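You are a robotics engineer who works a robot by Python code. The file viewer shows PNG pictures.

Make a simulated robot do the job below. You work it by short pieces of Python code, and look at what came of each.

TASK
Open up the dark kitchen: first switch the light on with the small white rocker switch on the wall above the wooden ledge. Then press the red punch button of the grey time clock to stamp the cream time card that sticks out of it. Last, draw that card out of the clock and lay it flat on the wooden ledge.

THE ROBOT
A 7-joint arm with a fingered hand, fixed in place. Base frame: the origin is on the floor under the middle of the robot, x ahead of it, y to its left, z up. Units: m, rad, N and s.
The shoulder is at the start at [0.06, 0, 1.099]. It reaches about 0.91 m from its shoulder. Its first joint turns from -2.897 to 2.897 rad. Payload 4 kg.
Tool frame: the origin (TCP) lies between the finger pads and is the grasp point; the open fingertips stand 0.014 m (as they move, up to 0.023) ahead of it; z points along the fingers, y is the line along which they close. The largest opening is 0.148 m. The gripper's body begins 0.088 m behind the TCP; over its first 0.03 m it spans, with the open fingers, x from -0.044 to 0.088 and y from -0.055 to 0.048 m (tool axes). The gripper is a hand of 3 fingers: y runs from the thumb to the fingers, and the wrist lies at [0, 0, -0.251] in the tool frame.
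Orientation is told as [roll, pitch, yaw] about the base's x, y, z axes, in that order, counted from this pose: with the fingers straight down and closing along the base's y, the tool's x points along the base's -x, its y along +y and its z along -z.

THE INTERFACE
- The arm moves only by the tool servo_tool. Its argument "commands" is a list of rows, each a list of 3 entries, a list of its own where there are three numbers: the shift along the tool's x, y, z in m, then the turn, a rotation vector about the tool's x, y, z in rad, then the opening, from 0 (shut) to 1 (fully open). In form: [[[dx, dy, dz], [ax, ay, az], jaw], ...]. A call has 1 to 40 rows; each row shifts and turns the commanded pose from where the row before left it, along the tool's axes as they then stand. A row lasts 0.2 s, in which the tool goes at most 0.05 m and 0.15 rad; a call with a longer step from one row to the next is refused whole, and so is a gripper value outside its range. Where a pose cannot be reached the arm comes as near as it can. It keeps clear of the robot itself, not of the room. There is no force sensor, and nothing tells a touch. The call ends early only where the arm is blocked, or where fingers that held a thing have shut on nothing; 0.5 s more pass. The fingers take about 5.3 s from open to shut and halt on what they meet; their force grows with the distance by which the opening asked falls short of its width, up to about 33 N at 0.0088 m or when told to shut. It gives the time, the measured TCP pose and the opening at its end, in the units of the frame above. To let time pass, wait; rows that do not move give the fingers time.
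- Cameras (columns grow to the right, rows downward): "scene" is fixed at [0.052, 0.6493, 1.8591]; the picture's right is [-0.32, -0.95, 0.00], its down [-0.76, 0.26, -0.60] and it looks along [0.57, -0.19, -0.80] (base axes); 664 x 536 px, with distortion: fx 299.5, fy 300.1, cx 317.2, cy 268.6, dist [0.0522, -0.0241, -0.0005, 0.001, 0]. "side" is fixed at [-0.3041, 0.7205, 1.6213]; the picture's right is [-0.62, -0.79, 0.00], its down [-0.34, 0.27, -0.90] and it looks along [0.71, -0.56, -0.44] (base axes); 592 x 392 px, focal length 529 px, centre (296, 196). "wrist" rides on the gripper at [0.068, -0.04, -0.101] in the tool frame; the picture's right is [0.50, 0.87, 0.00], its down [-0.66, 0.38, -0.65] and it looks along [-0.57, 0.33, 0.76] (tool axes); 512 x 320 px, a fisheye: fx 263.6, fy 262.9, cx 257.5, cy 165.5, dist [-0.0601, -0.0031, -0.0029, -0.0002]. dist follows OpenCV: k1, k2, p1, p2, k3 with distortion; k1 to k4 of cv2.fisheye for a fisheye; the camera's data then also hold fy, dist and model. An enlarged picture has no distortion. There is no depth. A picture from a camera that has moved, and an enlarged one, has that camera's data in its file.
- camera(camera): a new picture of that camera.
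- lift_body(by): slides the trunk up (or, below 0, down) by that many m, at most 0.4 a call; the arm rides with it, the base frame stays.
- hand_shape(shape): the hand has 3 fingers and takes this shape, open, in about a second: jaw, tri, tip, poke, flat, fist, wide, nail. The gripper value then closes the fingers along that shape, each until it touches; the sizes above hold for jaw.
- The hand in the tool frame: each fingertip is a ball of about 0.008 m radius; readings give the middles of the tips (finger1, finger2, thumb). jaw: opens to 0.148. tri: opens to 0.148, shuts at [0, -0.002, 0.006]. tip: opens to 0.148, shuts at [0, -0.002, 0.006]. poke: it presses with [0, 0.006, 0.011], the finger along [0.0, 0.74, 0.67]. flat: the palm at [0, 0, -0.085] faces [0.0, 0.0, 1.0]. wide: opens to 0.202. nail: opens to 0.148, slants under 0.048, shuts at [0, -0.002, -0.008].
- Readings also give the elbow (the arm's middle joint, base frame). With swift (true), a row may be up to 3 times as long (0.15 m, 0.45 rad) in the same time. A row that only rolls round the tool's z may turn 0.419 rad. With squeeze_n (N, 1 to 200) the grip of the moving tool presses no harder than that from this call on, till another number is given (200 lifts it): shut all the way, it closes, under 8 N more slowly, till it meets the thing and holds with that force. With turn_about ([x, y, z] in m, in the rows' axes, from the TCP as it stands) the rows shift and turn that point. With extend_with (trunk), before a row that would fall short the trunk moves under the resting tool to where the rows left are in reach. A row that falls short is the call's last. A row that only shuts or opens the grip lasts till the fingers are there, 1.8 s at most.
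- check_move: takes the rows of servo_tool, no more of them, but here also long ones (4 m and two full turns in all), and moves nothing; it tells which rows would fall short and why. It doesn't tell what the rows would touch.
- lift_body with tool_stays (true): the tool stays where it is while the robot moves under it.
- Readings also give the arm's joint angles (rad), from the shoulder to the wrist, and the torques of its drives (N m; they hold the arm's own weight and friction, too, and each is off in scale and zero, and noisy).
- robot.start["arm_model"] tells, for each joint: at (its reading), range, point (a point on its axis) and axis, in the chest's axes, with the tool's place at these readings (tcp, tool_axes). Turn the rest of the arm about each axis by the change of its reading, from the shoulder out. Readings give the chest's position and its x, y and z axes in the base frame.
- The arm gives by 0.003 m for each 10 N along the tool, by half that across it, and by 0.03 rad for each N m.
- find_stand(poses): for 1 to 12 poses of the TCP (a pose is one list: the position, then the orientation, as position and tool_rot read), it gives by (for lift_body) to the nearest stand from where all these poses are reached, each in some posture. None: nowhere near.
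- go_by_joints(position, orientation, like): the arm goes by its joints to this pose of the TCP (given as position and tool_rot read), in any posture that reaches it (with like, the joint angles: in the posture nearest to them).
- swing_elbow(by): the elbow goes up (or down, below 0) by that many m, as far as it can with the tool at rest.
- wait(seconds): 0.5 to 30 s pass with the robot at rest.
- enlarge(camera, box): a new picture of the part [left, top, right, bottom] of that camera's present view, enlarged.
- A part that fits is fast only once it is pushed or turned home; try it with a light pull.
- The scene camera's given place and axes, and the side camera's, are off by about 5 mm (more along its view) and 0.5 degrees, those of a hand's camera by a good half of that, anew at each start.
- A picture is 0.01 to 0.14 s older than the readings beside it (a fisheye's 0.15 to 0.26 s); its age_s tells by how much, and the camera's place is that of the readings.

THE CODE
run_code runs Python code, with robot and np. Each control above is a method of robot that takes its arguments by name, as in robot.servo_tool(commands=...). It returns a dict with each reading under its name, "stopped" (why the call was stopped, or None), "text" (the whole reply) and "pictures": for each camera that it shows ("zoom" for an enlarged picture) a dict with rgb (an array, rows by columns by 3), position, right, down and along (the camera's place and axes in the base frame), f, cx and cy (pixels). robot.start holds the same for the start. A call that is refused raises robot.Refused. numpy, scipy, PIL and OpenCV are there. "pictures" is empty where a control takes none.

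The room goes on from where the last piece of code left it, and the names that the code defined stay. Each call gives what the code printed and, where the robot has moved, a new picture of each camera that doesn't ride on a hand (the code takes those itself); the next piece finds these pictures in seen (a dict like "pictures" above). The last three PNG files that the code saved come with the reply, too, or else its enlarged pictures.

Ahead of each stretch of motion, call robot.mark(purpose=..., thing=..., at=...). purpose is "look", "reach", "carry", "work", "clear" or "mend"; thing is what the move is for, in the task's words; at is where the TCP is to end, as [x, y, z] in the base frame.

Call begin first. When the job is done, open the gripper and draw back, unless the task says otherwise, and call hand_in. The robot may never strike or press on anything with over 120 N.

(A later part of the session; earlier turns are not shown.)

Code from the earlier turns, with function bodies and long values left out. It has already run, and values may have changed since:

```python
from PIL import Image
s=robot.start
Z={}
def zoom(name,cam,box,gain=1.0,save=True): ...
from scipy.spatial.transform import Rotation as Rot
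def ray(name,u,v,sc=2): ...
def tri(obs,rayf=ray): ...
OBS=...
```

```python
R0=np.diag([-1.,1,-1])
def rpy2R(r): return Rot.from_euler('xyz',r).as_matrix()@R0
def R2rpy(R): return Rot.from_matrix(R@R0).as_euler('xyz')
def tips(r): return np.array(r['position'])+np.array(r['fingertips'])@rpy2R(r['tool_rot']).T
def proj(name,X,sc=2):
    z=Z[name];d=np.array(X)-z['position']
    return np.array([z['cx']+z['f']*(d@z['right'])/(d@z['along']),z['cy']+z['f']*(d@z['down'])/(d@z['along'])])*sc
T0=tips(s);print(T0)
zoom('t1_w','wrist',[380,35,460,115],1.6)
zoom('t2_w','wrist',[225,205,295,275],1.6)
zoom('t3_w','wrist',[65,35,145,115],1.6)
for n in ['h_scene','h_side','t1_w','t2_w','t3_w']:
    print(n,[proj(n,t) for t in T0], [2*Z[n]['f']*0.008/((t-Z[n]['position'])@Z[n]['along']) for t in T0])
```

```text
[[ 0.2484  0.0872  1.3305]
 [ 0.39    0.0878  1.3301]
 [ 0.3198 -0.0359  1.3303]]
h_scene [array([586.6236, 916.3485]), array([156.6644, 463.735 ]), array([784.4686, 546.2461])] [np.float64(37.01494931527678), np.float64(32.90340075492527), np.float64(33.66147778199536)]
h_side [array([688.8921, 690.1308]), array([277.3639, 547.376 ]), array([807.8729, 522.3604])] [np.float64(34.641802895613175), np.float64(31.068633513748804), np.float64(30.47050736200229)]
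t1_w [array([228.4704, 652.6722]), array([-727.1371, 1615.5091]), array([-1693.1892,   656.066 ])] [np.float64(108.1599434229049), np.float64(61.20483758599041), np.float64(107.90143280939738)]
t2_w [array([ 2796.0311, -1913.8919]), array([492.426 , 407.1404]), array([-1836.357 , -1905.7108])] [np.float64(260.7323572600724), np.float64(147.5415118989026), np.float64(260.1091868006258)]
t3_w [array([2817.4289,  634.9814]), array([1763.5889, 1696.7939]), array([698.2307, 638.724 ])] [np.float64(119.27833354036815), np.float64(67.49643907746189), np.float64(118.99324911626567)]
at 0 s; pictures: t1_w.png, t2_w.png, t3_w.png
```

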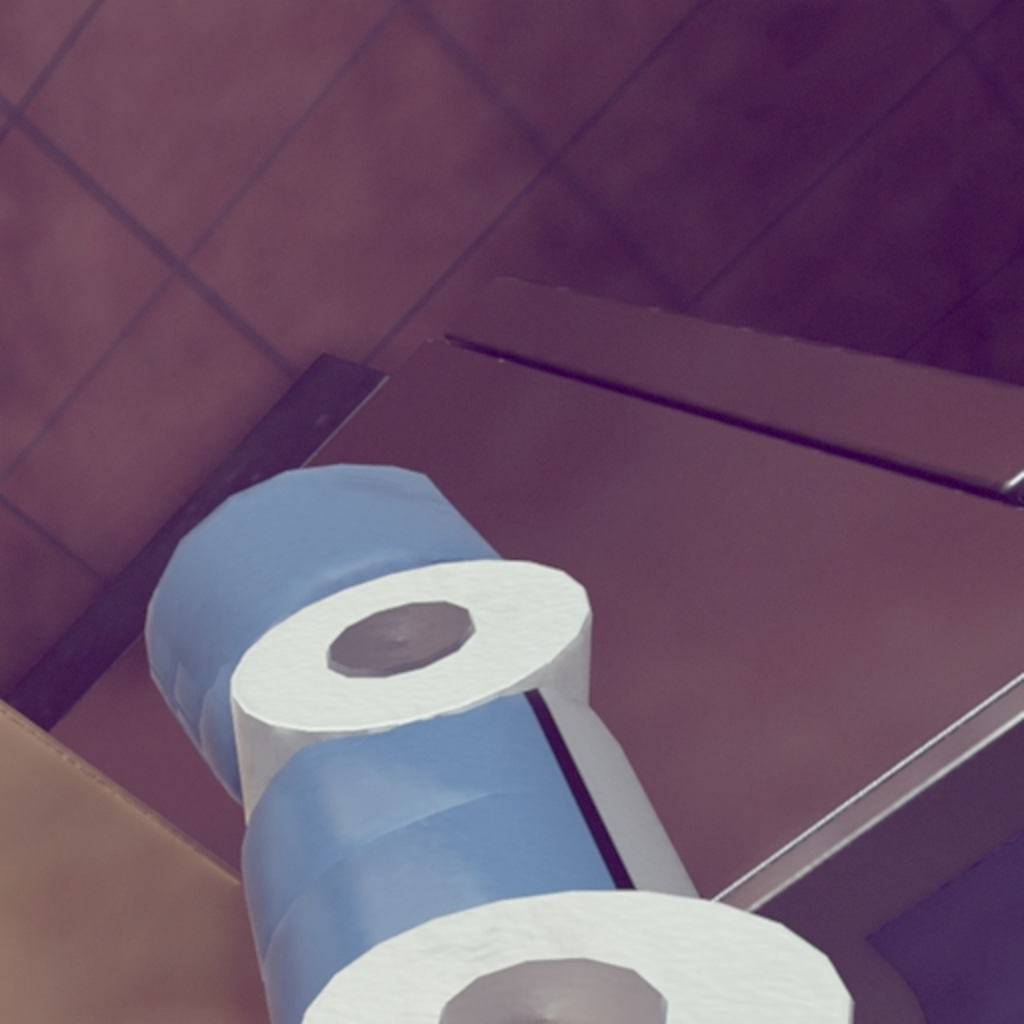

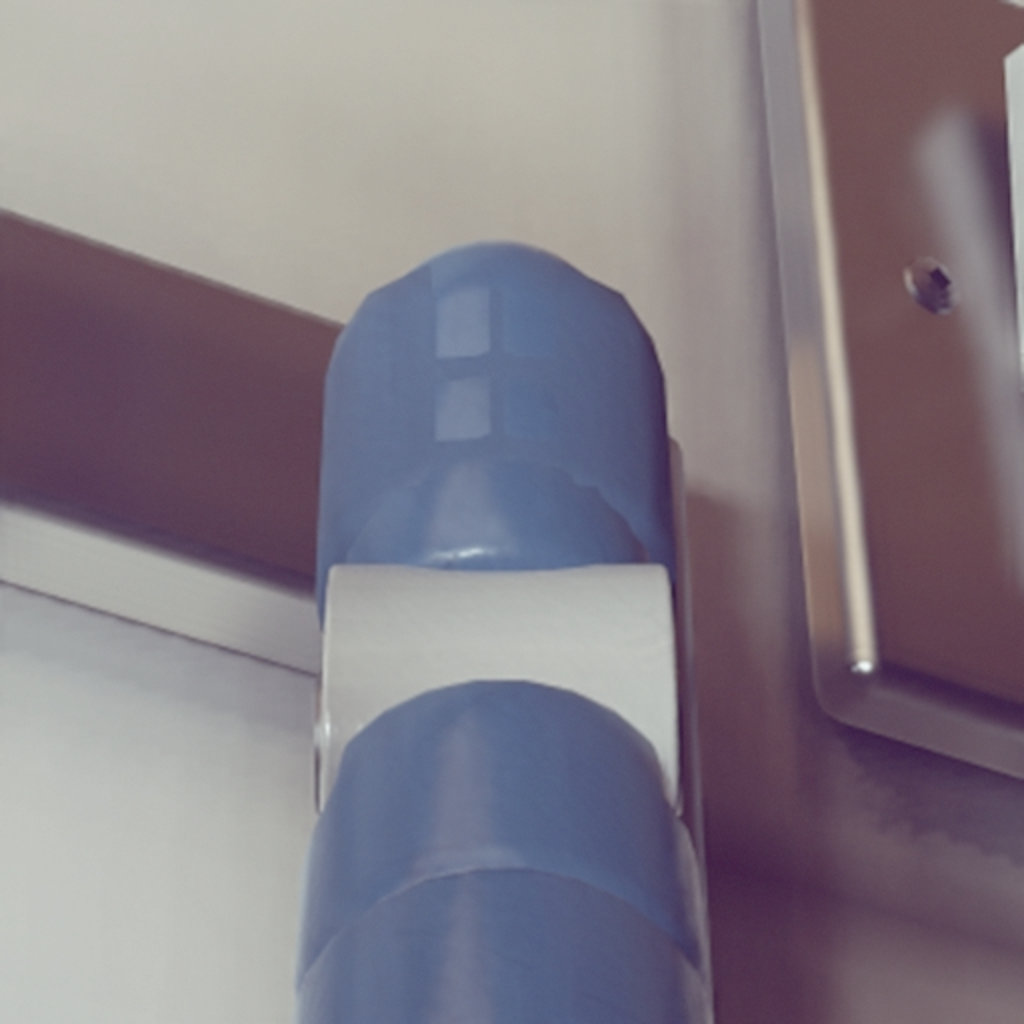

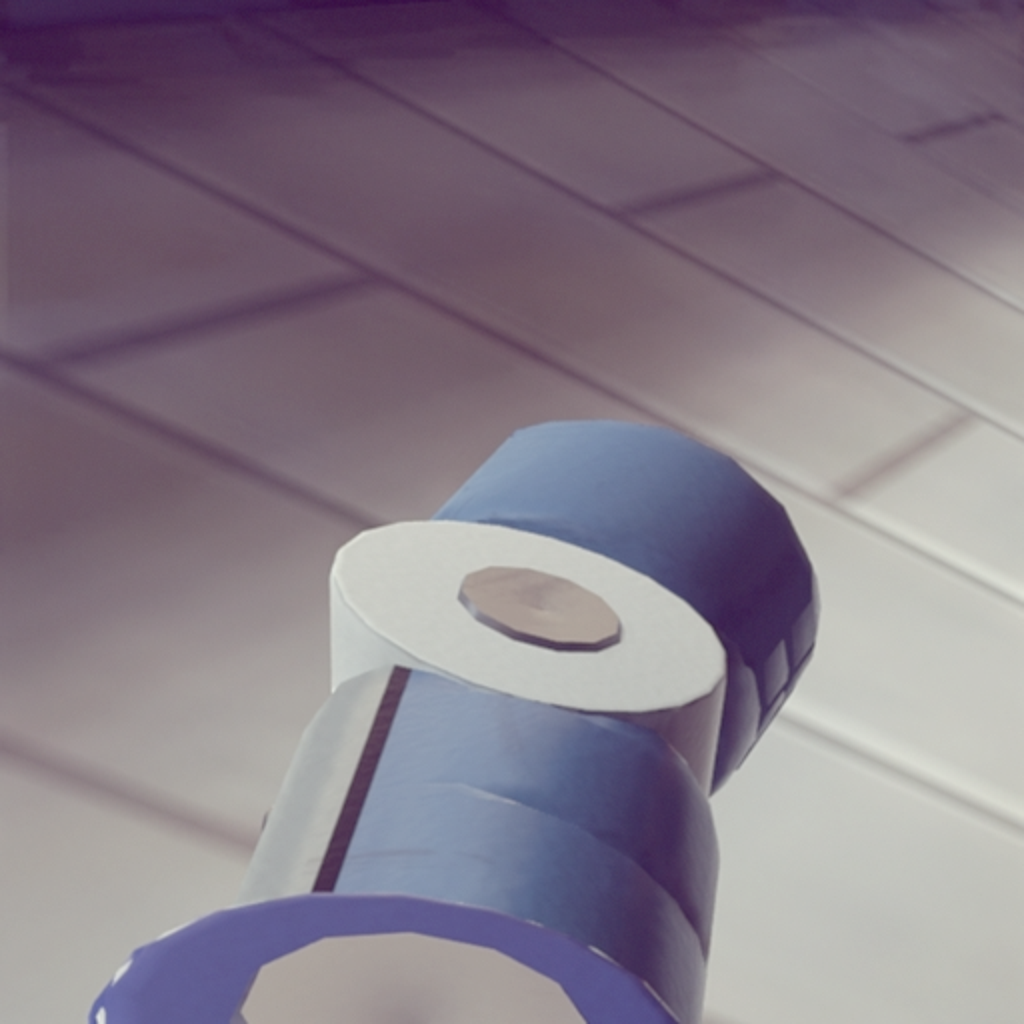

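```python
from scipy.optimize import least_squares
def camof(name):
    p=Z[name]['position']
    if np.allclose(p,s['pictures']['scene']['position'],atol=1e-3): return 0
    if np.allclose(p,s['pictures']['side']['position'],atol=1e-3): return 1
    return 2
CP=np.zeros((3,6))
def campose(name,cp=None):
    cp=CP if cp is None else cp
    z=Z[name];c=cp[camof(name)]
    R=np.stack([z['right'],z['down'],z['along']],1)
    return z['position']+R@c[:3], R@Rot.from_rotvec(c[3:]).as_matrix()
def cproj(name,X,sc=2,cp=None):
    p,R=campose(name,cp);z=Z[name];d=R.T@(np.array(X)-p)
    return np.array([z['cx']+z['f']*d[0]/d[2],z['cy']+z['f']*d[1]/d[2]])*sc
def cray(name,u,v,sc=2):
    p,R=campose(name);z=Z[name]
    d=R@np.array([(u/sc-z['cx'])/z['f'],(v/sc-z['cy'])/z['f'],1]);return p,d/np.linalg.norm(d)
def onplane(name,u,v,ax,val):
    p,d=cray(name,u,v);return p+d*(val-p[ax])/d[ax]
KN=[(T0[1],'h_side',243,532,3),(T0[0],'h_side',655,677,3),(T0[2],'h_side',777,508,3),
    (T0[1],'h_scene',175,463,4),(T0[0],'h_scene',612,922,4),
    (T0[0],'t1_w',295,600,20),(T0[1],'t2_w',495,400,12),(T0[2],'t3_w',660,570,20)]
EQ=[(2,['lgBR','lgFR','lgFL','lgBL'],0.0007),(2,['cdL','cdR','l1L','l1R','l5L','l5R','l11L','l11R'],0.0005),(2,['scrL','scrR'],0.0002),(2,['rTL','rTR'],0.0002),(2,['rBL','rBR'],0.0002)]
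def bundle(verbose=True):
    global CP,P
    keys=list(OBS)
    x0=np.concatenate([CP.ravel()]+[tri(OBS[k],cray)[0] for k in keys])
    sig=np.array([[.004,.004,.008,.007,.007,.007]]*2+[[.0025,.0025,.004,.004,.004,.004]])
    def res(x):
        cp=x[:18].reshape(3,6);Pp=dict(zip(keys,x[18:].reshape(-1,3)))
        r=[(cp/sig).ravel()]
        for k in keys:
            for n,u,v in OBS[k]: r.append((cproj(n,Pp[k],2,cp)-[u,v])/(2.0 if not k.startswith('lg') else 3))
        for X,n,u,v,sg in KN: r.append((cproj(n,X,2,cp)-[u,v])/sg)
        for ax,ks,sg in EQ:
            a=np.array([Pp[k][ax] for k in ks]);r.append((a-a.mean())/sg)
        return np.concatenate(r)
    o=least_squares(res,x0,x_scale=0.005)
    CP=o.x[:18].reshape(3,6);P=dict(zip(keys,o.x[18:].reshape(-1,3)))
    sd=np.sqrt(np.diag(np.linalg.inv(o.jac.T@o.jac)))
    print('cost',2*o.cost,'dof',len(o.fun)-len(x0));print(CP)
    if verbose:
        for i,k in enumerate(keys): print(k,P[k],sd[18+3*i:21+3*i],tri(OBS[k],cray)[1])
        for X,n,u,v,sg in KN: print(n,cproj(n,X)-[u,v])
bundle()
```

```text
cost 19.79922299209232 dof 71
[[ 0.0007  0.0002  0.0022  0.0008 -0.0049 -0.0017]
 [ 0.0013  0.0008  0.0032 -0.0023  0.0081  0.    ]
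 [-0.0005  0.0017  0.0056  0.0007  0.0012 -0.0013]]
scrL [0.4632 0.2395 1.2431] [0.001  0.0009 0.0008] [0.1, 0.1, 0.0]
scrR [0.4633 0.1778 1.2431] [0.0009 0.0007 0.0008] [0.2, 0.1, 0.1]
rTL [0.4601 0.2301 1.2707] [0.0009 0.0008 0.0007] [0.2, 0.1, 0.1]
rTR [0.4598 0.1874 1.2708] [0.0009 0.0007 0.0007] [0.1, 0.2, 0.1]
rBL [0.4528 0.2298 1.2166] [0.001  0.0008 0.0009] [0.1, 0.2, 0.2]
rBR [0.453  0.1872 1.2167] [0.0009 0.0007 0.0008] [0.3, 0.3, 0.0]
lgBR [0.4709 0.1007 1.1503] [0.0014 0.0011 0.0013] [0.7, 0.2, 0.8]
lgFR [0.2744 0.0998 1.1503] [0.0008 0.0009 0.0012] [0.2, 0.7, 0.6]
lgFL [0.2737 0.3574 1.1506] [0.0012 0.0014 0.0013] [0.6, 0.6]
lgBL [0.4692 0.3567 1.1506] [0.0018 0.0015 0.0013] [0.0, 0.0]
btn [0.3464 0.4976 1.2029] [0.0015 0.0018 0.0016] [0.0, 0.0]
cdL [0.2385 0.5546 1.1521] [0.0015 0.002  0.0016] [0.1, 0.1]
cdR [0.2207 0.4725 1.152 ] [0.0013 0.0017 0.0016] [0.1, 0.1]
l1L [0.2674 0.5434 1.1522] [0.0015 0.0019 0.0016] [0.0, 0.0]
l1R [0.2518 0.4707 1.1521] [0.0013 0.0017 0.0016] [0.0, 0.0]
l5L [0.3038 0.5357 1.1522] [0.0015 0.0019 0.0016] [0.1, 0.1]
l5R [0.2885 0.4628 1.1521] [0.0013 0.0017 0.0016] [0.0, 0.0]
l11L [0.3583 0.5238 1.1522] [0.0016 0.0019 0.0016] [0.1, 0.1]
l11R [0.343  0.4511 1.1521] [0.0014 0.0017 0.0015] [0.0, 0.0]
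trayR [0.2535 0.449  1.1516] [0.0013 0.0016 0.0016] [0.1, 0.1]
dispBL [0.3512 0.5457 1.238 ] [0.0016 0.0019 0.0016] [0.0, 0.0]
h_side [-0.3483  1.7586]
h_side [-0.4929 -0.1806]
h_side [-2.9996  1.4182]
h_scene [4.1606 2.8266]
h_scene [ 1.1709 -0.1855]
t1_w [-8.0444 -0.7454]
t2_w [1.505  6.3217]
t3_w [-15.1117   6.0687]
at 0 s; pictures: none, as the robot has not moved
```

```python
def Rtool(yaw,tilt,roll=0):
    # tool z ahead, yawed (deg) and tilted down (deg); thumb below at roll 0
    B=np.array([[0,0,1],[1,0,0],[0,1,0.]])
    return Rot.from_euler('ZY',[yaw,tilt],degrees=True).as_matrix()@B@Rot.from_euler('z',roll,degrees=True).as_matrix()
def pose(p,R): return [float(a) for a in list(p)+list(R2rpy(R))]
for roll in (0,180):
  PS={'sw':pose([.445,.2086,1.228],Rtool(0,28,0)),'btn':pose([.335,.4976,1.205],Rtool(0,28,0)),
    'grip':pose([.235,.50,1.152],Rtool(-12,0,roll)),'out':pose([.14,.52,1.155],Rtool(-12,0,roll)),'mid':pose([.16,.33,1.165],Rtool(-6,0,roll)),'lay':pose([.255,.25,1.152],Rtool(0,0,roll))}
  for k,v in PS.items(): print(roll,k,np.array(v),robot.find_stand(poses=[v])['text'])
  print(robot.find_stand(poses=list(PS.values())))
zoom('rb_scene','scene',[420,300,664,536],1.6)
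zoom('rb_side','side',[330,0,592,392],1.6)
```

```text
0 sw [ 0.445   0.2086  1.228   1.0821  0.     -1.5708] by: 0.0
0 btn [ 0.335   0.4976  1.205   1.0821  0.     -1.5708] by: 0.0
0 grip [ 0.235   0.5     1.152   1.5708  0.     -1.7802] by: 0.0
0 out [ 0.14    0.52    1.155   1.5708  0.     -1.7802] by: None
0 mid [ 0.16    0.33    1.165   1.5708  0.     -1.6755] by: None
0 lay [ 0.255   0.25    1.152   1.5708  0.     -1.5708] by: None
{'stopped': None, 'text': 'by: None', 'by': None, 'pictures': {}}
180 sw [ 0.445   0.2086  1.228   1.0821  0.     -1.5708] by: 0.0
180 btn [ 0.335   0.4976  1.205   1.0821  0.     -1.5708] by: 0.0
180 grip [ 0.235   0.5     1.152  -1.5708  0.      1.3614] by: 0.0
180 out [ 0.14    0.52    1.155  -1.5708  0.      1.3614] by: None
180 mid [ 0.16    0.33    1.165  -1.5708  0.      1.4661] by: 0.0
180 lay [ 0.255   0.25    1.152  -1.5708  0.      1.5708] by: 0.0
{'stopped': None, 'text': 'by: None', 'by': None, 'pictures': {}}
at 0 s; pictures: scene, side, rb_scene.png, rb_side.png
```

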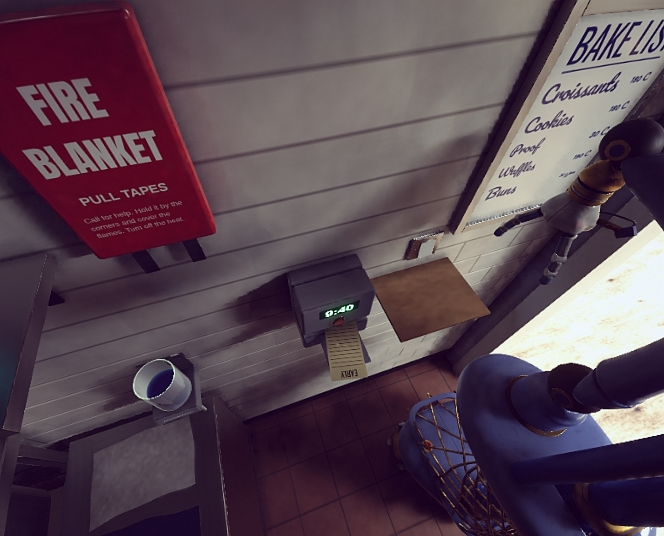

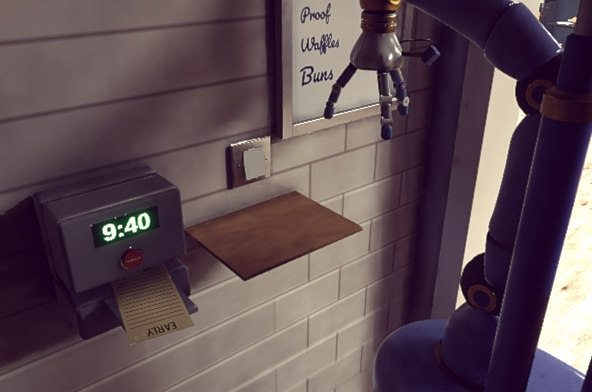

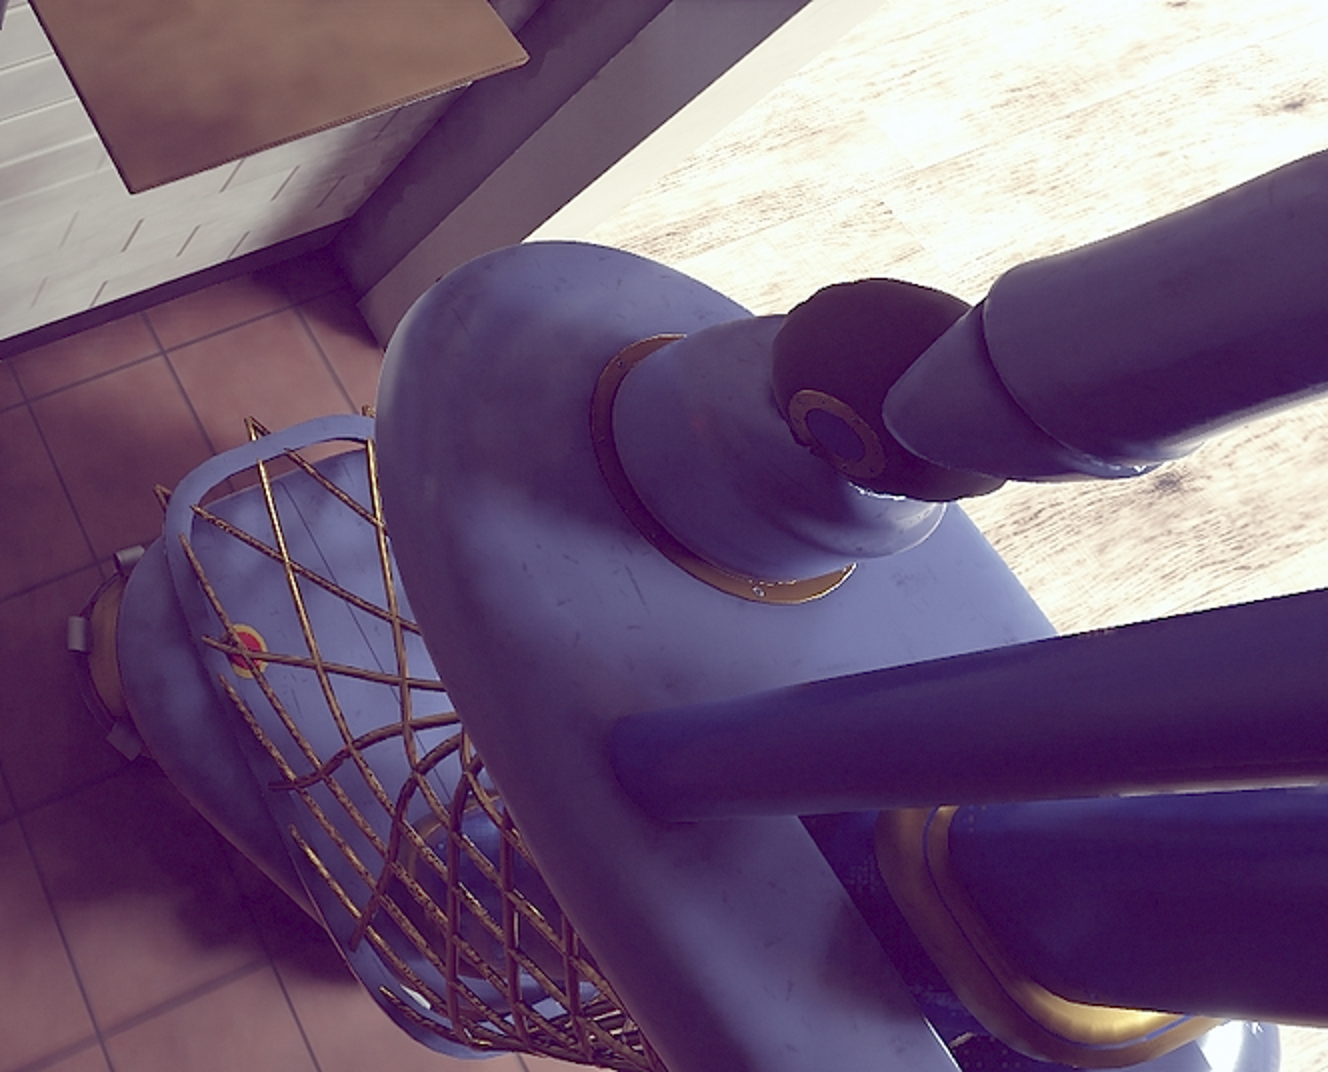

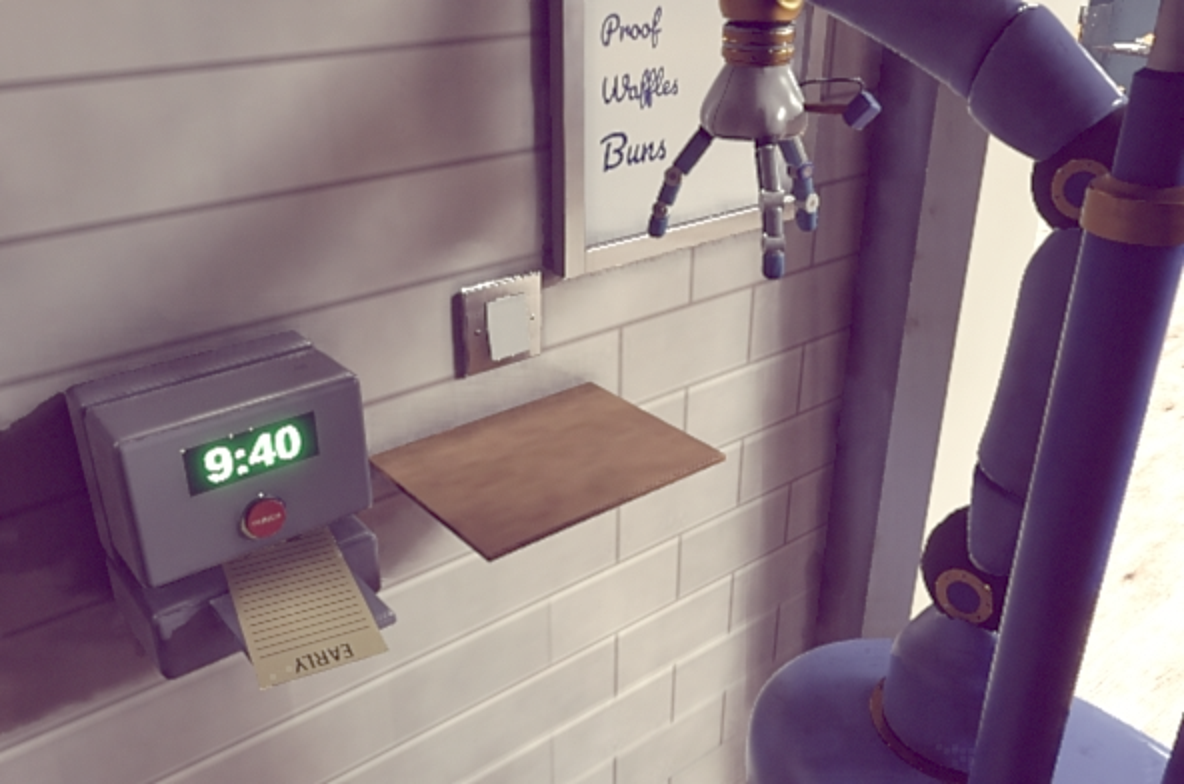

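```python
def az(name,u,v):
    p,d=cray(name,u,v);return p[:2],d[:2]/np.linalg.norm(d[:2])
def isect(a,b):
    t=np.linalg.solve(np.stack([a[1],-b[1]],1),b[0]-a[0]);return a[0]+t[0]*a[1]
a1=az('rb_scene',1000,645);a2=az('rb_scene',1000,803);b1=az('rb_side',1035,480);b2=az('rb_side',1122,480)
for a in (a1,a2):
    for b in (b1,b2): print(isect(a,b))
print('base of mast',onplane('rb_scene',610,760,2,0.94),'col',onplane('rb_scene',950,830,2,0.94),onplane('rb_scene',1060,985,2,0.94),onplane('rb_scene',1180,1015,2,0.94))
import time
t=time.time()
for roll in (0,180):
  for nm,p in dict(grip=[.236,.49,1.152],out=[.15,.51,1.155],mid=[.18,.36,1.17],lay=[.26,.30,1.152],lay2=[.26,.20,1.152],lay3=[.26,.12,1.152]).items():
    print(roll,nm,[(y,robot.find_stand(poses=[pose(p,Rtool(y,0,roll))])['by']) for y in (-15,0,15,30,45,60,75)],round(time.time()-t))
```

```text
[-0.0337  0.1515]
[-0.0492  0.0629]
[-0.0669  0.2213]
[-0.0852  0.1559]
base of mast [-0.0483  0.1772  0.94  ] col [-0.1335  0.0225  0.94  ] [-0.2028  0.0217  0.94  ] [-0.2313 -0.0264  0.94  ]
0 grip [(-15, 0.0), (0, 0.0), (15, -0.4), (30, -0.4), (45, 0.0), (60, 0.0), (75, 0.0)] 1
0 out [(-15, None), (0, None), (15, None), (30, None), (45, None), (60, 0.0), (75, 0.0)] 3
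0 mid [(-15, None), (0, 0.0), (15, None), (30, None), (45, None), (60, -0.2), (75, -0.2)] 4
0 lay [(-15, 0.0), (0, 0.0), (15, None), (30, None), (45, -0.2), (60, -0.2), (75, -0.2)] 5
0 lay2 [(-15, 0.0), (0, None), (15, None), (30, None), (45, -0.3), (60, -0.2), (75, -0.2)] 7
0 lay3 [(-15, None), (0, None), (15, None), (30, -0.3), (45, -0.2), (60, -0.2), (75, -0.2)] 8
180 grip [(-15, 0.0), (0, 0.0), (15, 0.0), (30, 0.0), (45, 0.0), (60, 0.0), (75, 0.0)] 9
180 out [(-15, None), (0, 0.0), (15, 0.0), (30, 0.0), (45, -0.2), (60, 0.0), (75, 0.0)] 10
180 mid [(-15, 0.0), (0, 0.0), (15, -0.3), (30, None), (45, None), (60, -0.3), (75, -0.2)] 12
180 lay [(-15, 0.0), (0, 0.0), (15, None), (30, None), (45, -0.3), (60, -0.2), (75, -0.2)] 13
180 lay2 [(-15, 0.0), (0, -0.2), (15, None), (30, -0.3), (45, -0.3), (60, -0.2), (75, -0.2)] 15
180 lay3 [(-15, -0.2), (0, -0.2), (15, -0.3), (30, -0.3), (45, -0.2), (60, -0.2), (75, -0.2)] 16
at 0 s; pictures: scene, side
```

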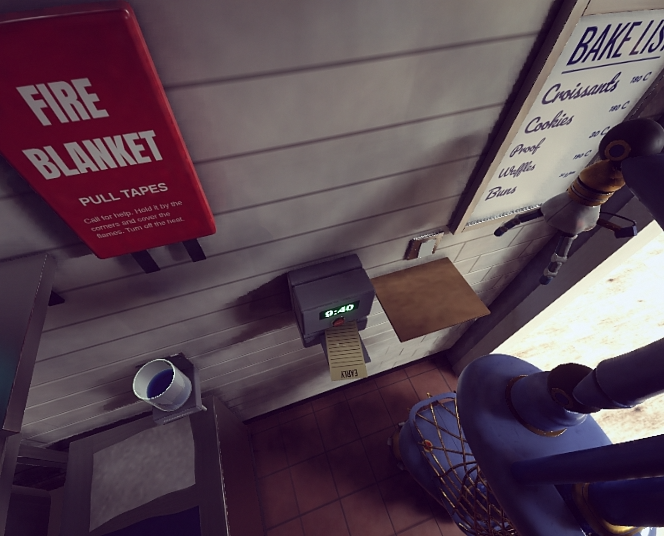

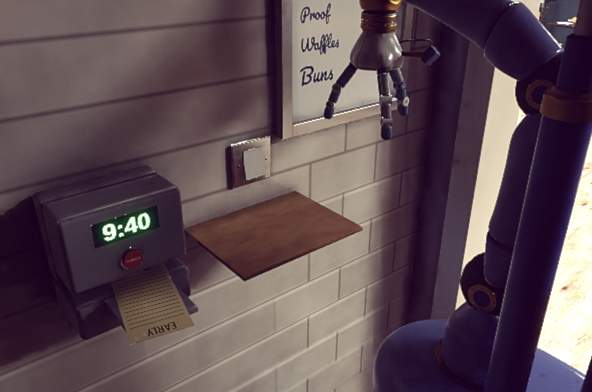

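```python
AM=s['arm_model'];q0=np.array(AM['at']);PT=np.array(AM['point']);AX=np.array(AM['axis']);AX/=np.linalg.norm(AX,axis=1)[:,None];RG=np.array(AM['range'])
def rodr(a,t):
    K=np.array([[0,-a[2],a[1]],[a[2],0,-a[0]],[-a[1],a[0],0]]);return np.eye(3)+np.sin(t)*K+(1-np.cos(t))*K@K
def fk(q,h=1.0985):
    R=np.eye(3);t=np.array([0,0,h]);pts=[]
    for i in range(7):
        pts.append(R@PT[i]+t)
        Ri=rodr(AX[i],q[i]-q0[i]);t=t+R@(PT[i]-Ri@PT[i]);R=R@Ri
    return R@np.array(AM['tcp'])+t,R@np.array(AM['tool_axes']).T,np.array(pts)
def ik(p,R,qs,h,w=0.003):
    def f(q):
        a,B,_=fk(q,h);return np.concatenate([a-p,0.3*Rot.from_matrix(B@R.T).as_rotvec(),w*(q-qs)])
    o=least_squares(f,np.clip(qs,RG[:,0]+1e-3,RG[:,1]-1e-3),bounds=(RG[:,0],RG[:,1]));return o.x,np.linalg.norm(o.fun[:6])
def mastd(pts,tcp):
    L=[pts[1],pts[3],pts[4],pts[5],tcp];m=9
    for a,b in zip(L[:-1],L[1:]):
        for u in np.linspace(0,1,10): m=min(m,np.linalg.norm((a+(b-a)*u)[:2]-[-0.06,0.152]))
    return m
from scipy.spatial.transform import Slerp
def sim(way,q=q0,h0=1.0985):
    p,R,_=fk(q,h0);h=h0
    for nm,p1,R1,h1 in way:
        sl=Slerp([0,1],Rot.from_matrix([R,R1]));e=0;m=9
        for u in np.linspace(0,1,9)[1:]:
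            hh=h+(h1-h)*u
            q,er=ik(p+(np.array(p1)-p)*u,sl(u).as_matrix(),q,hh);e=max(e,er);a,_,pts=fk(q,hh);m=min(m,mastd(pts,a))
        p,R,h=np.array(p1),R1,h1
        print(nm,q.round(2),'err %.4f mast %.3f'%(e,m),'elb',pts[3].round(2),'wr',pts[5].round(2))
for h in (0.9,0.8,0.72):
  print(h)
  sim([('presw',[.39,.2,1.24],Rtool(20,25),1.0985),('sw',[.445,.2086,1.228],Rtool(20,25),1.0985),('via',[.29,.36,1.23],Rtool(20,25),1.0985),('btn',[.335,.4976,1.205],Rtool(20,25),1.0985),
     ('pre',[.20,.44,1.2],Rtool(58,5),1.0985),('pre',[.20,.44,1.155],Rtool(58,0),h),('grip',[.236,.49,1.155],Rtool(58,0),h),('out',[.15,.49,1.16],Rtool(70,0),h),('mid',[.16,.30,1.17],Rtool(70,0),h),('lay',[.26,.16,1.155],Rtool(70,0),h)])
Z['S0']=robot.enlarge(camera='scene',box=[400,200,664,420])['pictures']['zoom']
print('door',onplane('rb_scene',335,235,2,0),onplane('rb_scene',360,305,2,0),onplane('rb_scene',520,243,2,0))
```

```text
0.9
presw [ 0.1  -0.72  0.5   2.43  0.74  0.27 -0.45] err 0.0000 mast 0.083 elb [-0.14  0.04  1.37] wr [0.18 0.12 1.35]
sw [ 0.09 -0.49  0.53  2.36  0.74  0.1  -0.51] err 0.0000 mast 0.086 elb [-0.07  0.03  1.41] wr [0.23 0.13 1.33]
via [ 0.37 -1.12  0.99  2.18  0.79  0.59  0.09] err 0.0000 mast 0.008 elb [-0.2   0.13  1.26] wr [0.08 0.28 1.34]
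btn [ 0.76 -1.17  1.29  1.77  0.87  0.63  0.27] err 0.0000 mast 0.013 elb [-0.14  0.24  1.24] wr [0.12 0.42 1.31]
pre [-0.22 -0.45  1.13  2.56  0.4  -0.63  0.11] err 0.0000 mast 0.004 elb [-0.08  0.    1.41] wr [0.07 0.23 1.22]
pre [-0.44 -0.59  0.72  2.28  0.27 -0.23  0.12] err 0.0000 mast 0.057 elb [-0.1  -0.05  1.19] wr [0.07 0.23 1.16]
grip [-0.22 -0.42  0.92  2.15  0.29 -0.3   0.05] err 0.0000 mast 0.065 elb [-0.06  0.    1.22] wr [0.1  0.28 1.16]
out [-0.6  -0.43  0.71  2.2   0.13 -0.29  0.15] err 0.0000 mast 0.071 elb [-0.05 -0.05  1.22] wr [0.06 0.25 1.16]
mid [-1.21 -0.97  0.04  2.5  -0.13  0.04  0.16] err 0.0000 mast 0.085 elb [-0.03 -0.24  1.12] wr [0.07 0.06 1.17]
lay [-1.47 -1.39 -0.47  2.46 -0.34  0.43 -0.16] err 0.0000 mast 0.174 elb [ 0.04 -0.33  0.99] wr [ 0.17 -0.08  1.16]
0.8
presw [ 0.1  -0.72  0.5   2.43  0.74  0.27 -0.45] err 0.0000 mast 0.083 elb [-0.14  0.04  1.37] wr [0.18 0.12 1.35]
sw [ 0.09 -0.49  0.53  2.36  0.74  0.1  -0.51] err 0.0000 mast 0.086 elb [-0.07  0.03  1.41] wr [0.23 0.13 1.33]
via [ 0.37 -1.12  0.99  2.18  0.79  0.59  0.09] err 0.0000 mast 0.008 elb [-0.2   0.13  1.26] wr [0.08 0.28 1.34]
btn [ 0.76 -1.17  1.29  1.77  0.87  0.63  0.27] err 0.0000 mast 0.013 elb [-0.14  0.24  1.24] wr [0.12 0.42 1.31]
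pre [-0.22 -0.45  1.13  2.56  0.4  -0.63  0.11] err 0.0000 mast 0.004 elb [-0.08  0.    1.41] wr [0.07 0.23 1.22]
pre [-0.46 -0.58  0.62  1.99  0.24  0.07  0.08] err 0.0000 mast 0.058 elb [-0.09 -0.05  1.1 ] wr [0.07 0.23 1.15]
grip [-0.25 -0.42  0.81  1.86  0.22  0.01  0.08] err 0.0000 mast 0.069 elb [-0.06 -0.    1.12] wr [0.1  0.28 1.16]
out [-0.67 -0.42  0.59  1.91  0.19  0.01  0.04] err 0.0000 mast 0.075 elb [-0.04 -0.05  1.12] wr [0.06 0.25 1.16]
mid [-1.16 -0.88  0.04  2.16  0.14  0.29 -0.11] err 0.0000 mast 0.091 elb [-0.04 -0.21  1.04] wr [0.07 0.06 1.17]
lay [-1.38 -1.15 -0.4   2.14  0.01  0.55 -0.37] err 0.0000 mast 0.174 elb [ 0.02 -0.29  0.97] wr [ 0.17 -0.08  1.16]
0.72
presw [ 0.1  -0.72  0.5   2.43  0.74  0.27 -0.45] err 0.0000 mast 0.083 elb [-0.14  0.04  1.37] wr [0.18 0.12 1.35]
sw [ 0.09 -0.49  0.53  2.36  0.74  0.1  -0.51] err 0.0000 mast 0.086 elb [-0.07  0.03  1.41] wr [0.23 0.13 1.33]
via [ 0.37 -1.12  0.99  2.18  0.79  0.59  0.09] err 0.0000 mast 0.008 elb [-0.2   0.13  1.26] wr [0.08 0.28 1.34]
btn [ 0.76 -1.17  1.29  1.77  0.87  0.63  0.27] err 0.0000 mast 0.013 elb [-0.14  0.24  1.24] wr [0.12 0.42 1.31]
pre [-0.22 -0.45  1.13  2.56  0.4  -0.63  0.11] err 0.0000 mast 0.004 elb [-0.08  0.    1.41] wr [0.07 0.23 1.22]
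pre [-0.4  -0.51  0.61  1.7   0.22  0.29  0.08] err 0.0000 mast 0.060 elb [-0.08 -0.04  1.03] wr [0.07 0.23 1.15]
grip [-0.18 -0.37  0.83  1.57  0.16  0.25  0.12] err 0.0000 mast 0.072 elb [-0.04  0.01  1.04] wr [0.1  0.28 1.16]
out [-0.56 -0.38  0.63  1.62  0.24  0.26 -0.02] err 0.0000 mast 0.079 elb [-0.03 -0.03  1.04] wr [0.06 0.25 1.16]
mid [-1.02 -0.76  0.06  1.85  0.33  0.5  -0.25] err 0.0000 mast 0.089 elb [-0.05 -0.18  0.99] wr [0.07 0.06 1.17]
lay [-1.27 -0.95 -0.38  1.85  0.26  0.71 -0.51] err 0.0000 mast 0.174 elb [-0.   -0.25  0.94] wr [ 0.17 -0.08  1.16]
door [ 0.4834 -0.3539  0.    ] [ 0.3867 -0.331   0.    ] [ 0.3913 -0.5931  0.    ]
at 0 s; pictures: 121_zoom.png
```

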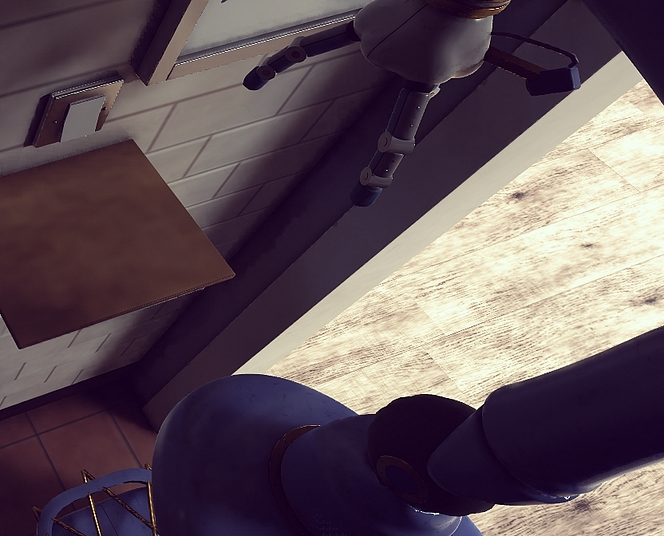

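```python
print(onplane('rb_scene',1060,632,1,-0.35),onplane('rb_scene',1320,585,1,-0.35))
robot.mark(purpose='reach',thing='small white rocker switch',at=[0.42,0.205,1.232])
r=robot.hand_shape(shape='poke');print(r['text'])
zoom('h_scene1','scene',[480,175,620,285],1.6)
zoom('h_side1','side',[305,20,450,130],1.6)
def wr(name='w',g=1.3):
    w=robot.camera(camera='wrist')['pictures']['wrist']
    im=np.clip(255*(w['rgb']/255.)**(1/g),0,255).astype(np.uint8)
    Image.fromarray(im).resize((1024,640),Image.BICUBIC).save(name+'.png');return w
wr()
```

```text
[-0.12   -0.35    0.6592] [-0.121  -0.35    0.8757]
time_s: 1.6
position: [0.3195, 0.0464, 1.3363]
tool_rot: [0.001, -0.001, 0.0]
width: 0.0
shape: poke
fingertips: [[0.0145, 0.0089, -0.0291], [-0.0148, 0.0088, -0.0299], [-0.0003, 0.0032, 0.005]]
joint angles: [-0.161, -0.18, 0.014, 1.384, 0.002, 1.937, -1.396]
joint torques: [0.17, -4.31, 0.08, -5.34, -0.01, 0.09, -0.04]
elbow: [0.0417, -0.0017, 1.4356]
trunk travel left (down, up): [-0.534, 0.056]
chest position: [-0.0004, 0.0013, 1.0983]
chest axes: [[1.0, 0.0, 0.0], [0.0, 1.0, -0.0001], [0.0, 0.0001, 1.0]]
at 2 s; pictures: scene, side, h_scene1.png, h_side1.png, w.png
```

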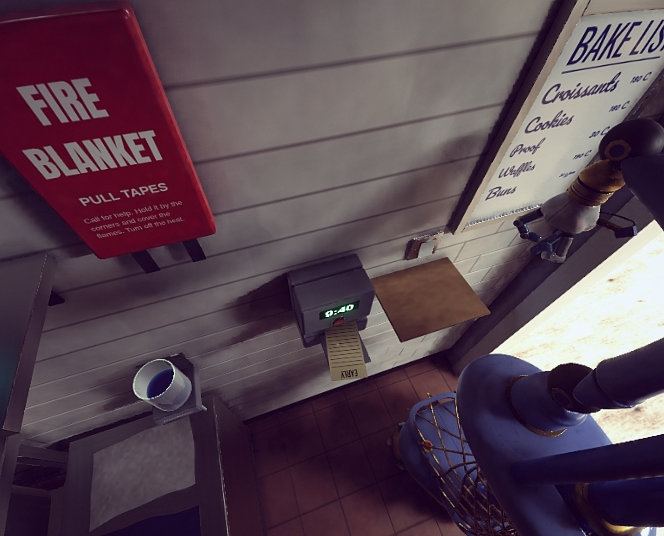

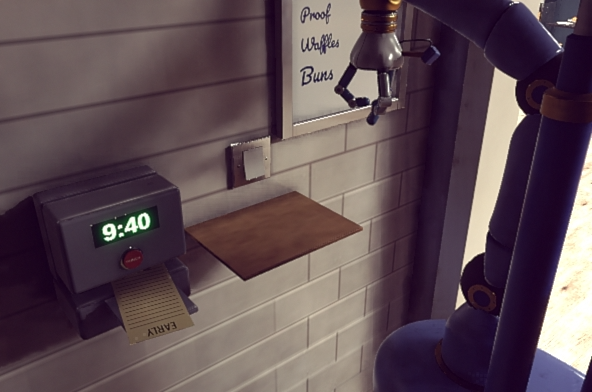

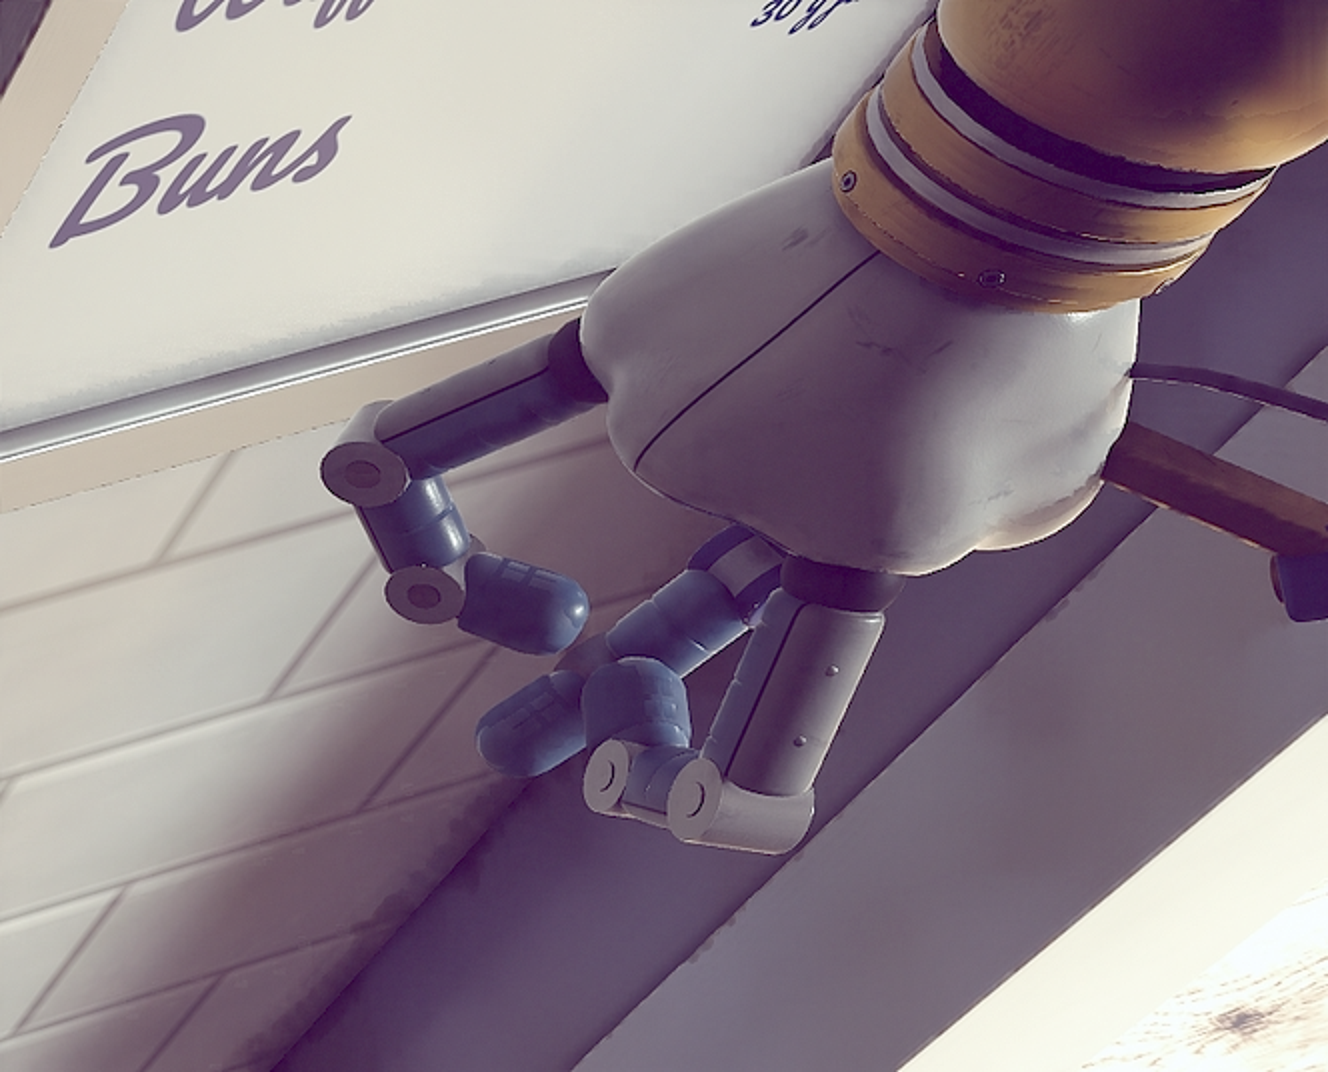

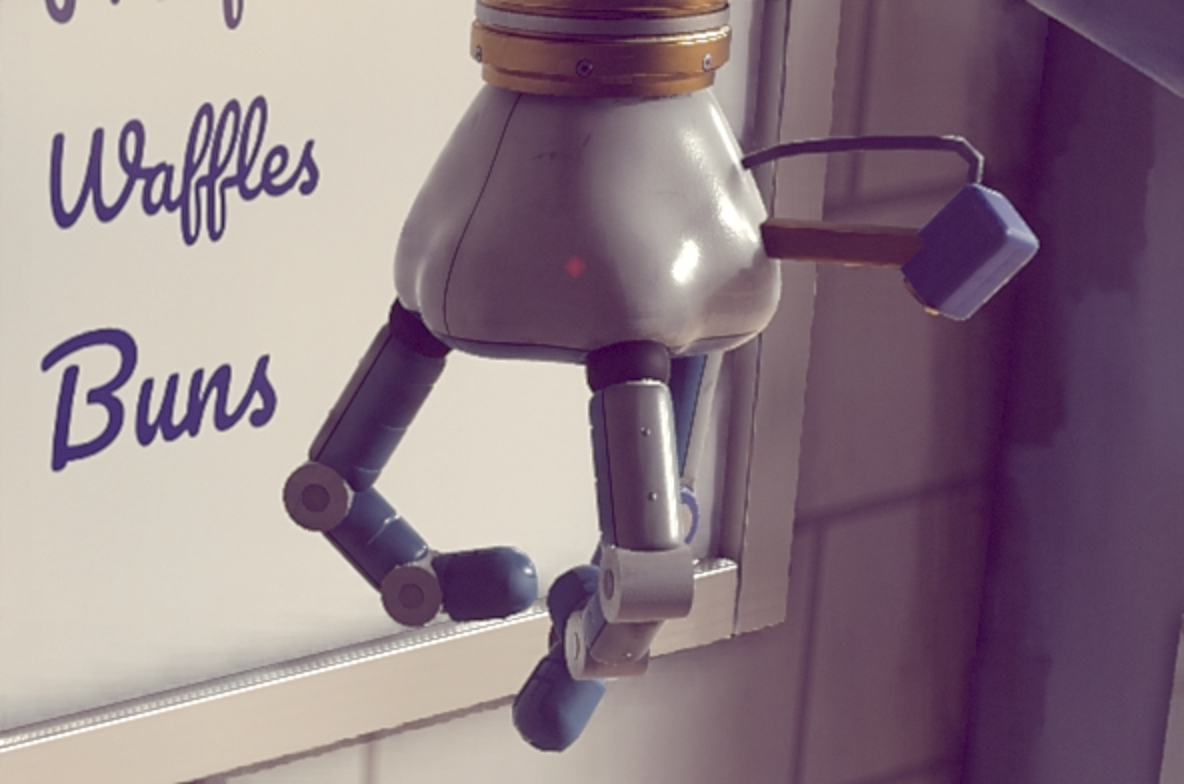

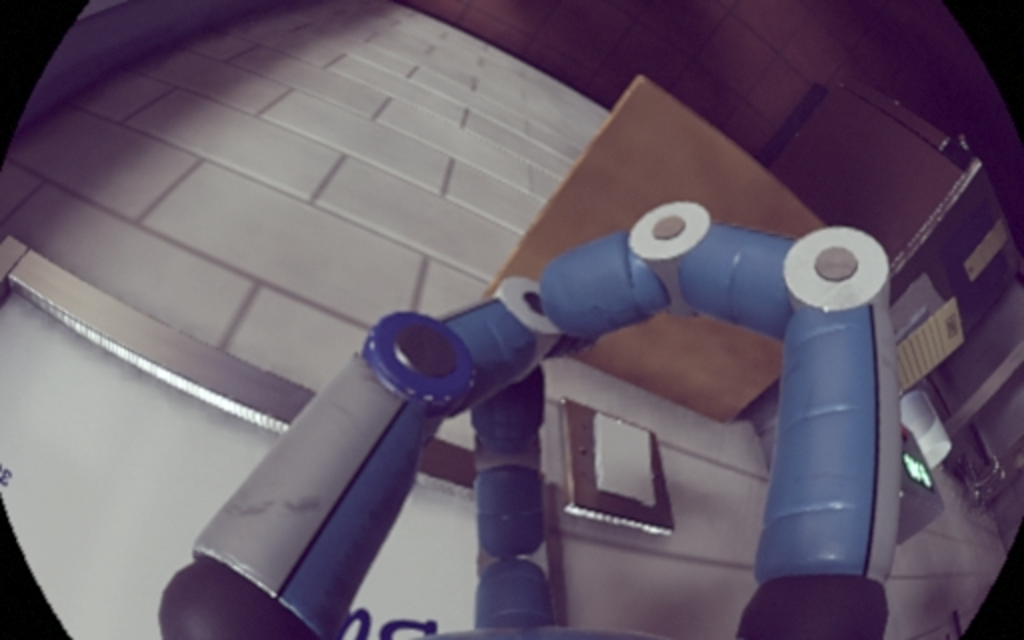

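```python
from scipy.interpolate import CubicSpline, PchipInterpolator
from scipy.spatial.transform import RotationSpline
KN+= [(tips(r)[2],'h_side1',547,716,4),(tips(r)[2],'h_scene1',514,738,5)]
cur=dict(p=np.array(r['position']),R=rpy2R(r['tool_rot']),j=1.0)
def plan(way,v=0.035,w=0.12,start=None,ease=True,nmin=2):
    st=start or cur
    ps=np.array([st['p']]+[x[0] for x in way],float);Rs=Rot.from_matrix([st['R']]+[x[1] for x in way]);js=[st['j']]+[x[2] for x in way]
    d=np.maximum(np.linalg.norm(np.diff(ps,axis=0),axis=1)/v,(Rs[:-1].inv()*Rs[1:]).magnitude()/w);d=np.maximum(d,np.abs(np.diff(js))/0.045);d=np.maximum(d,1e-3)
    t=np.r_[0,np.cumsum(d)]
    n=max(nmin,int(np.ceil(t[-1]+(2 if ease else 0))))
    sp=np.array([min(1,(i+1)/3,(n-i)/3) if ease else 1 for i in range(n)]);u=np.cumsum(sp)/sp.sum()*t[-1];u[-1]=t[-1]
    fp=PchipInterpolator(t,ps);fr=Slerp(t,Rs)
    return [(fp(a),fr(a).as_matrix(),float(np.interp(a,t,js))) for a in u]
def torows(tr,start=None):
    st=start or cur;p,R=st['p'],st['R'];rows=[]
    for p1,R1,j in tr:
        rows.append([(R.T@(p1-p)).tolist(),Rot.from_matrix(R.T@R1).as_rotvec().tolist(),j]);p,R=np.array(p1),R1
    return rows
def go(tr,**kw):
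    global r
    r=robot.servo_tool(commands=torows(tr),**kw)
    cur.update(p=np.array(tr[-1][0]),R=tr[-1][1],j=tr[-1][2])
    print(r['text']);print('stopped',r['stopped'],'pos err',np.array(r['position'])-cur['p'],'rot err',Rot.from_matrix(rpy2R(r['tool_rot'])@cur['R'].T).as_rotvec());print(tips(r))
    return r
def chk(tr): print(robot.check_move(commands=torows(tr))['text'])
TIP=np.array([-0.0003,0.0032,0.005])
Rp=Rtool(5,18)
def tp(x,R=Rp): return np.array(x)-R@TIP
tr1=plan([(tp([.385,.185,1.245]),Slerp([0,1],Rot.from_matrix([cur['R'],Rp]))(0.82).as_matrix(),1),(tp([.428,.2086,1.2245]),Rp,1)],w=0.13)
print(len(tr1));chk(tr1)
later=[(tp([.453,.2086,1.2245]),Rp,1),(tp([.42,.2086,1.2245]),Rp,1),(tp([.34,.28,1.222]),Rp,1),(tp([.31,.36,1.215]),Rp,1),(tp([.31,.46,1.21]),Rp,1),(tp([.345,.4976,1.203]),Rp,1)]
c=robot.check_move(commands=torows(tr1+later));print(c)
```

```text
17
every row is in reach
fingertips at the last pose, as now bent (base frame): [[0.396, 0.221, 1.24], [0.4, 0.191, 1.239], [0.429, 0.209, 1.224]]
{'stopped': None, 'text': 'every row is in reach\nfingertips at the last pose, as now bent (base frame): [[0.313, 0.51, 1.219], [0.317, 0.48, 1.218], [0.346, 0.498, 1.202]]', 'every row is in reach': '', 'fingertips at the last pose, as now bent (base frame)': [[0.313, 0.51, 1.219], [0.317, 0.48, 1.218], [0.346, 0.498, 1.202]], 'pictures': {}}
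at 2 s; pictures: scene, side
```

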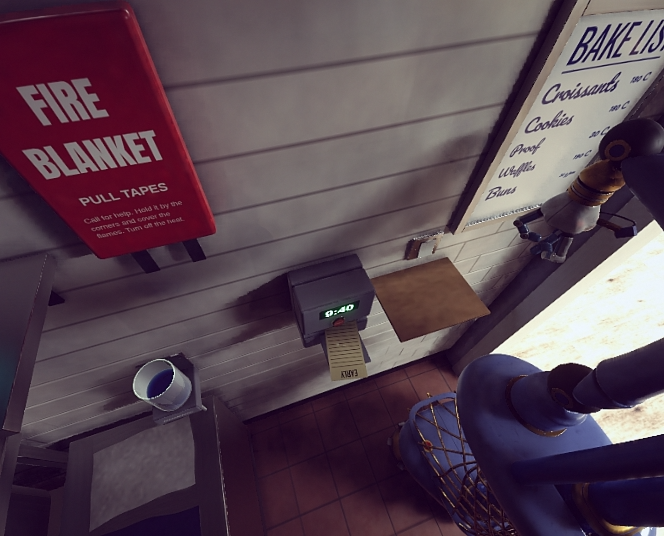

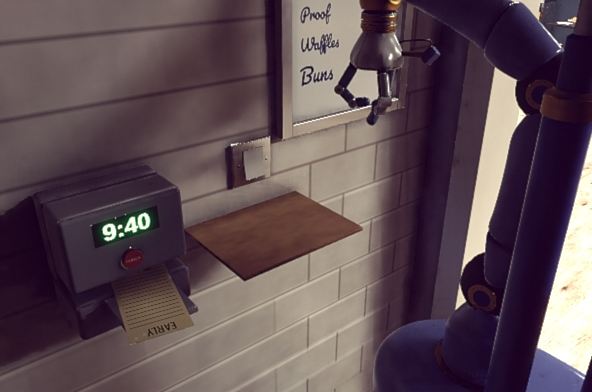

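```python
robot.mark(purpose='reach',thing='small white rocker switch',at=tr1[-1][0].tolist())
go(tr1)
zoom('a_scene','scene',[385,215,485,300],1.6)
zoom('a_side','side',[215,125,325,205],1.6)
for n in ('a_scene','a_side'): print(n,cproj(n,tips(r)[2]))
wr()
```

```text
time_s: 7.1
position: [0.423, 0.2081, 1.2222]
tool_rot: [1.253, 0.002, -1.487]
width: 0.0
shape: poke
fingertips: [[0.0167, 0.0095, -0.032], [-0.0156, 0.0084, -0.0327], [0.0003, 0.0003, 0.0056]]
joint angles: [0.133, -0.553, 0.819, 2.412, -1.351, 0.333, 1.904]
joint torques: [-0.3, 1.11, -2.66, -6.06, -0.33, 0.34, -0.08]
elbow: [-0.089, 0.0478, 1.3961]
joints allow a turn about the tool's z of: [0.0, -4.887]
trunk travel left (down, up): [-0.534, 0.056]
chest position: [-0.0004, 0.0012, 1.0979]
chest axes: [[1.0, 0.0, 0.0], [0.0, 1.0, -0.0001], [0.0, 0.0001, 1.0]]
stopped None pos err [ 0.0007 -0.0003 -0.0008] rot err [ 0.0017  0.0038 -0.0035]
[[0.3943 0.2224 1.2413]
 [0.396  0.1901 1.2404]
 [0.4284 0.2089 1.2207]]
a_scene [604.5952 594.7506]
a_side [530.204  533.5973]
at 7 s; pictures: scene, side, a_scene.png, a_side.png, w.png
```

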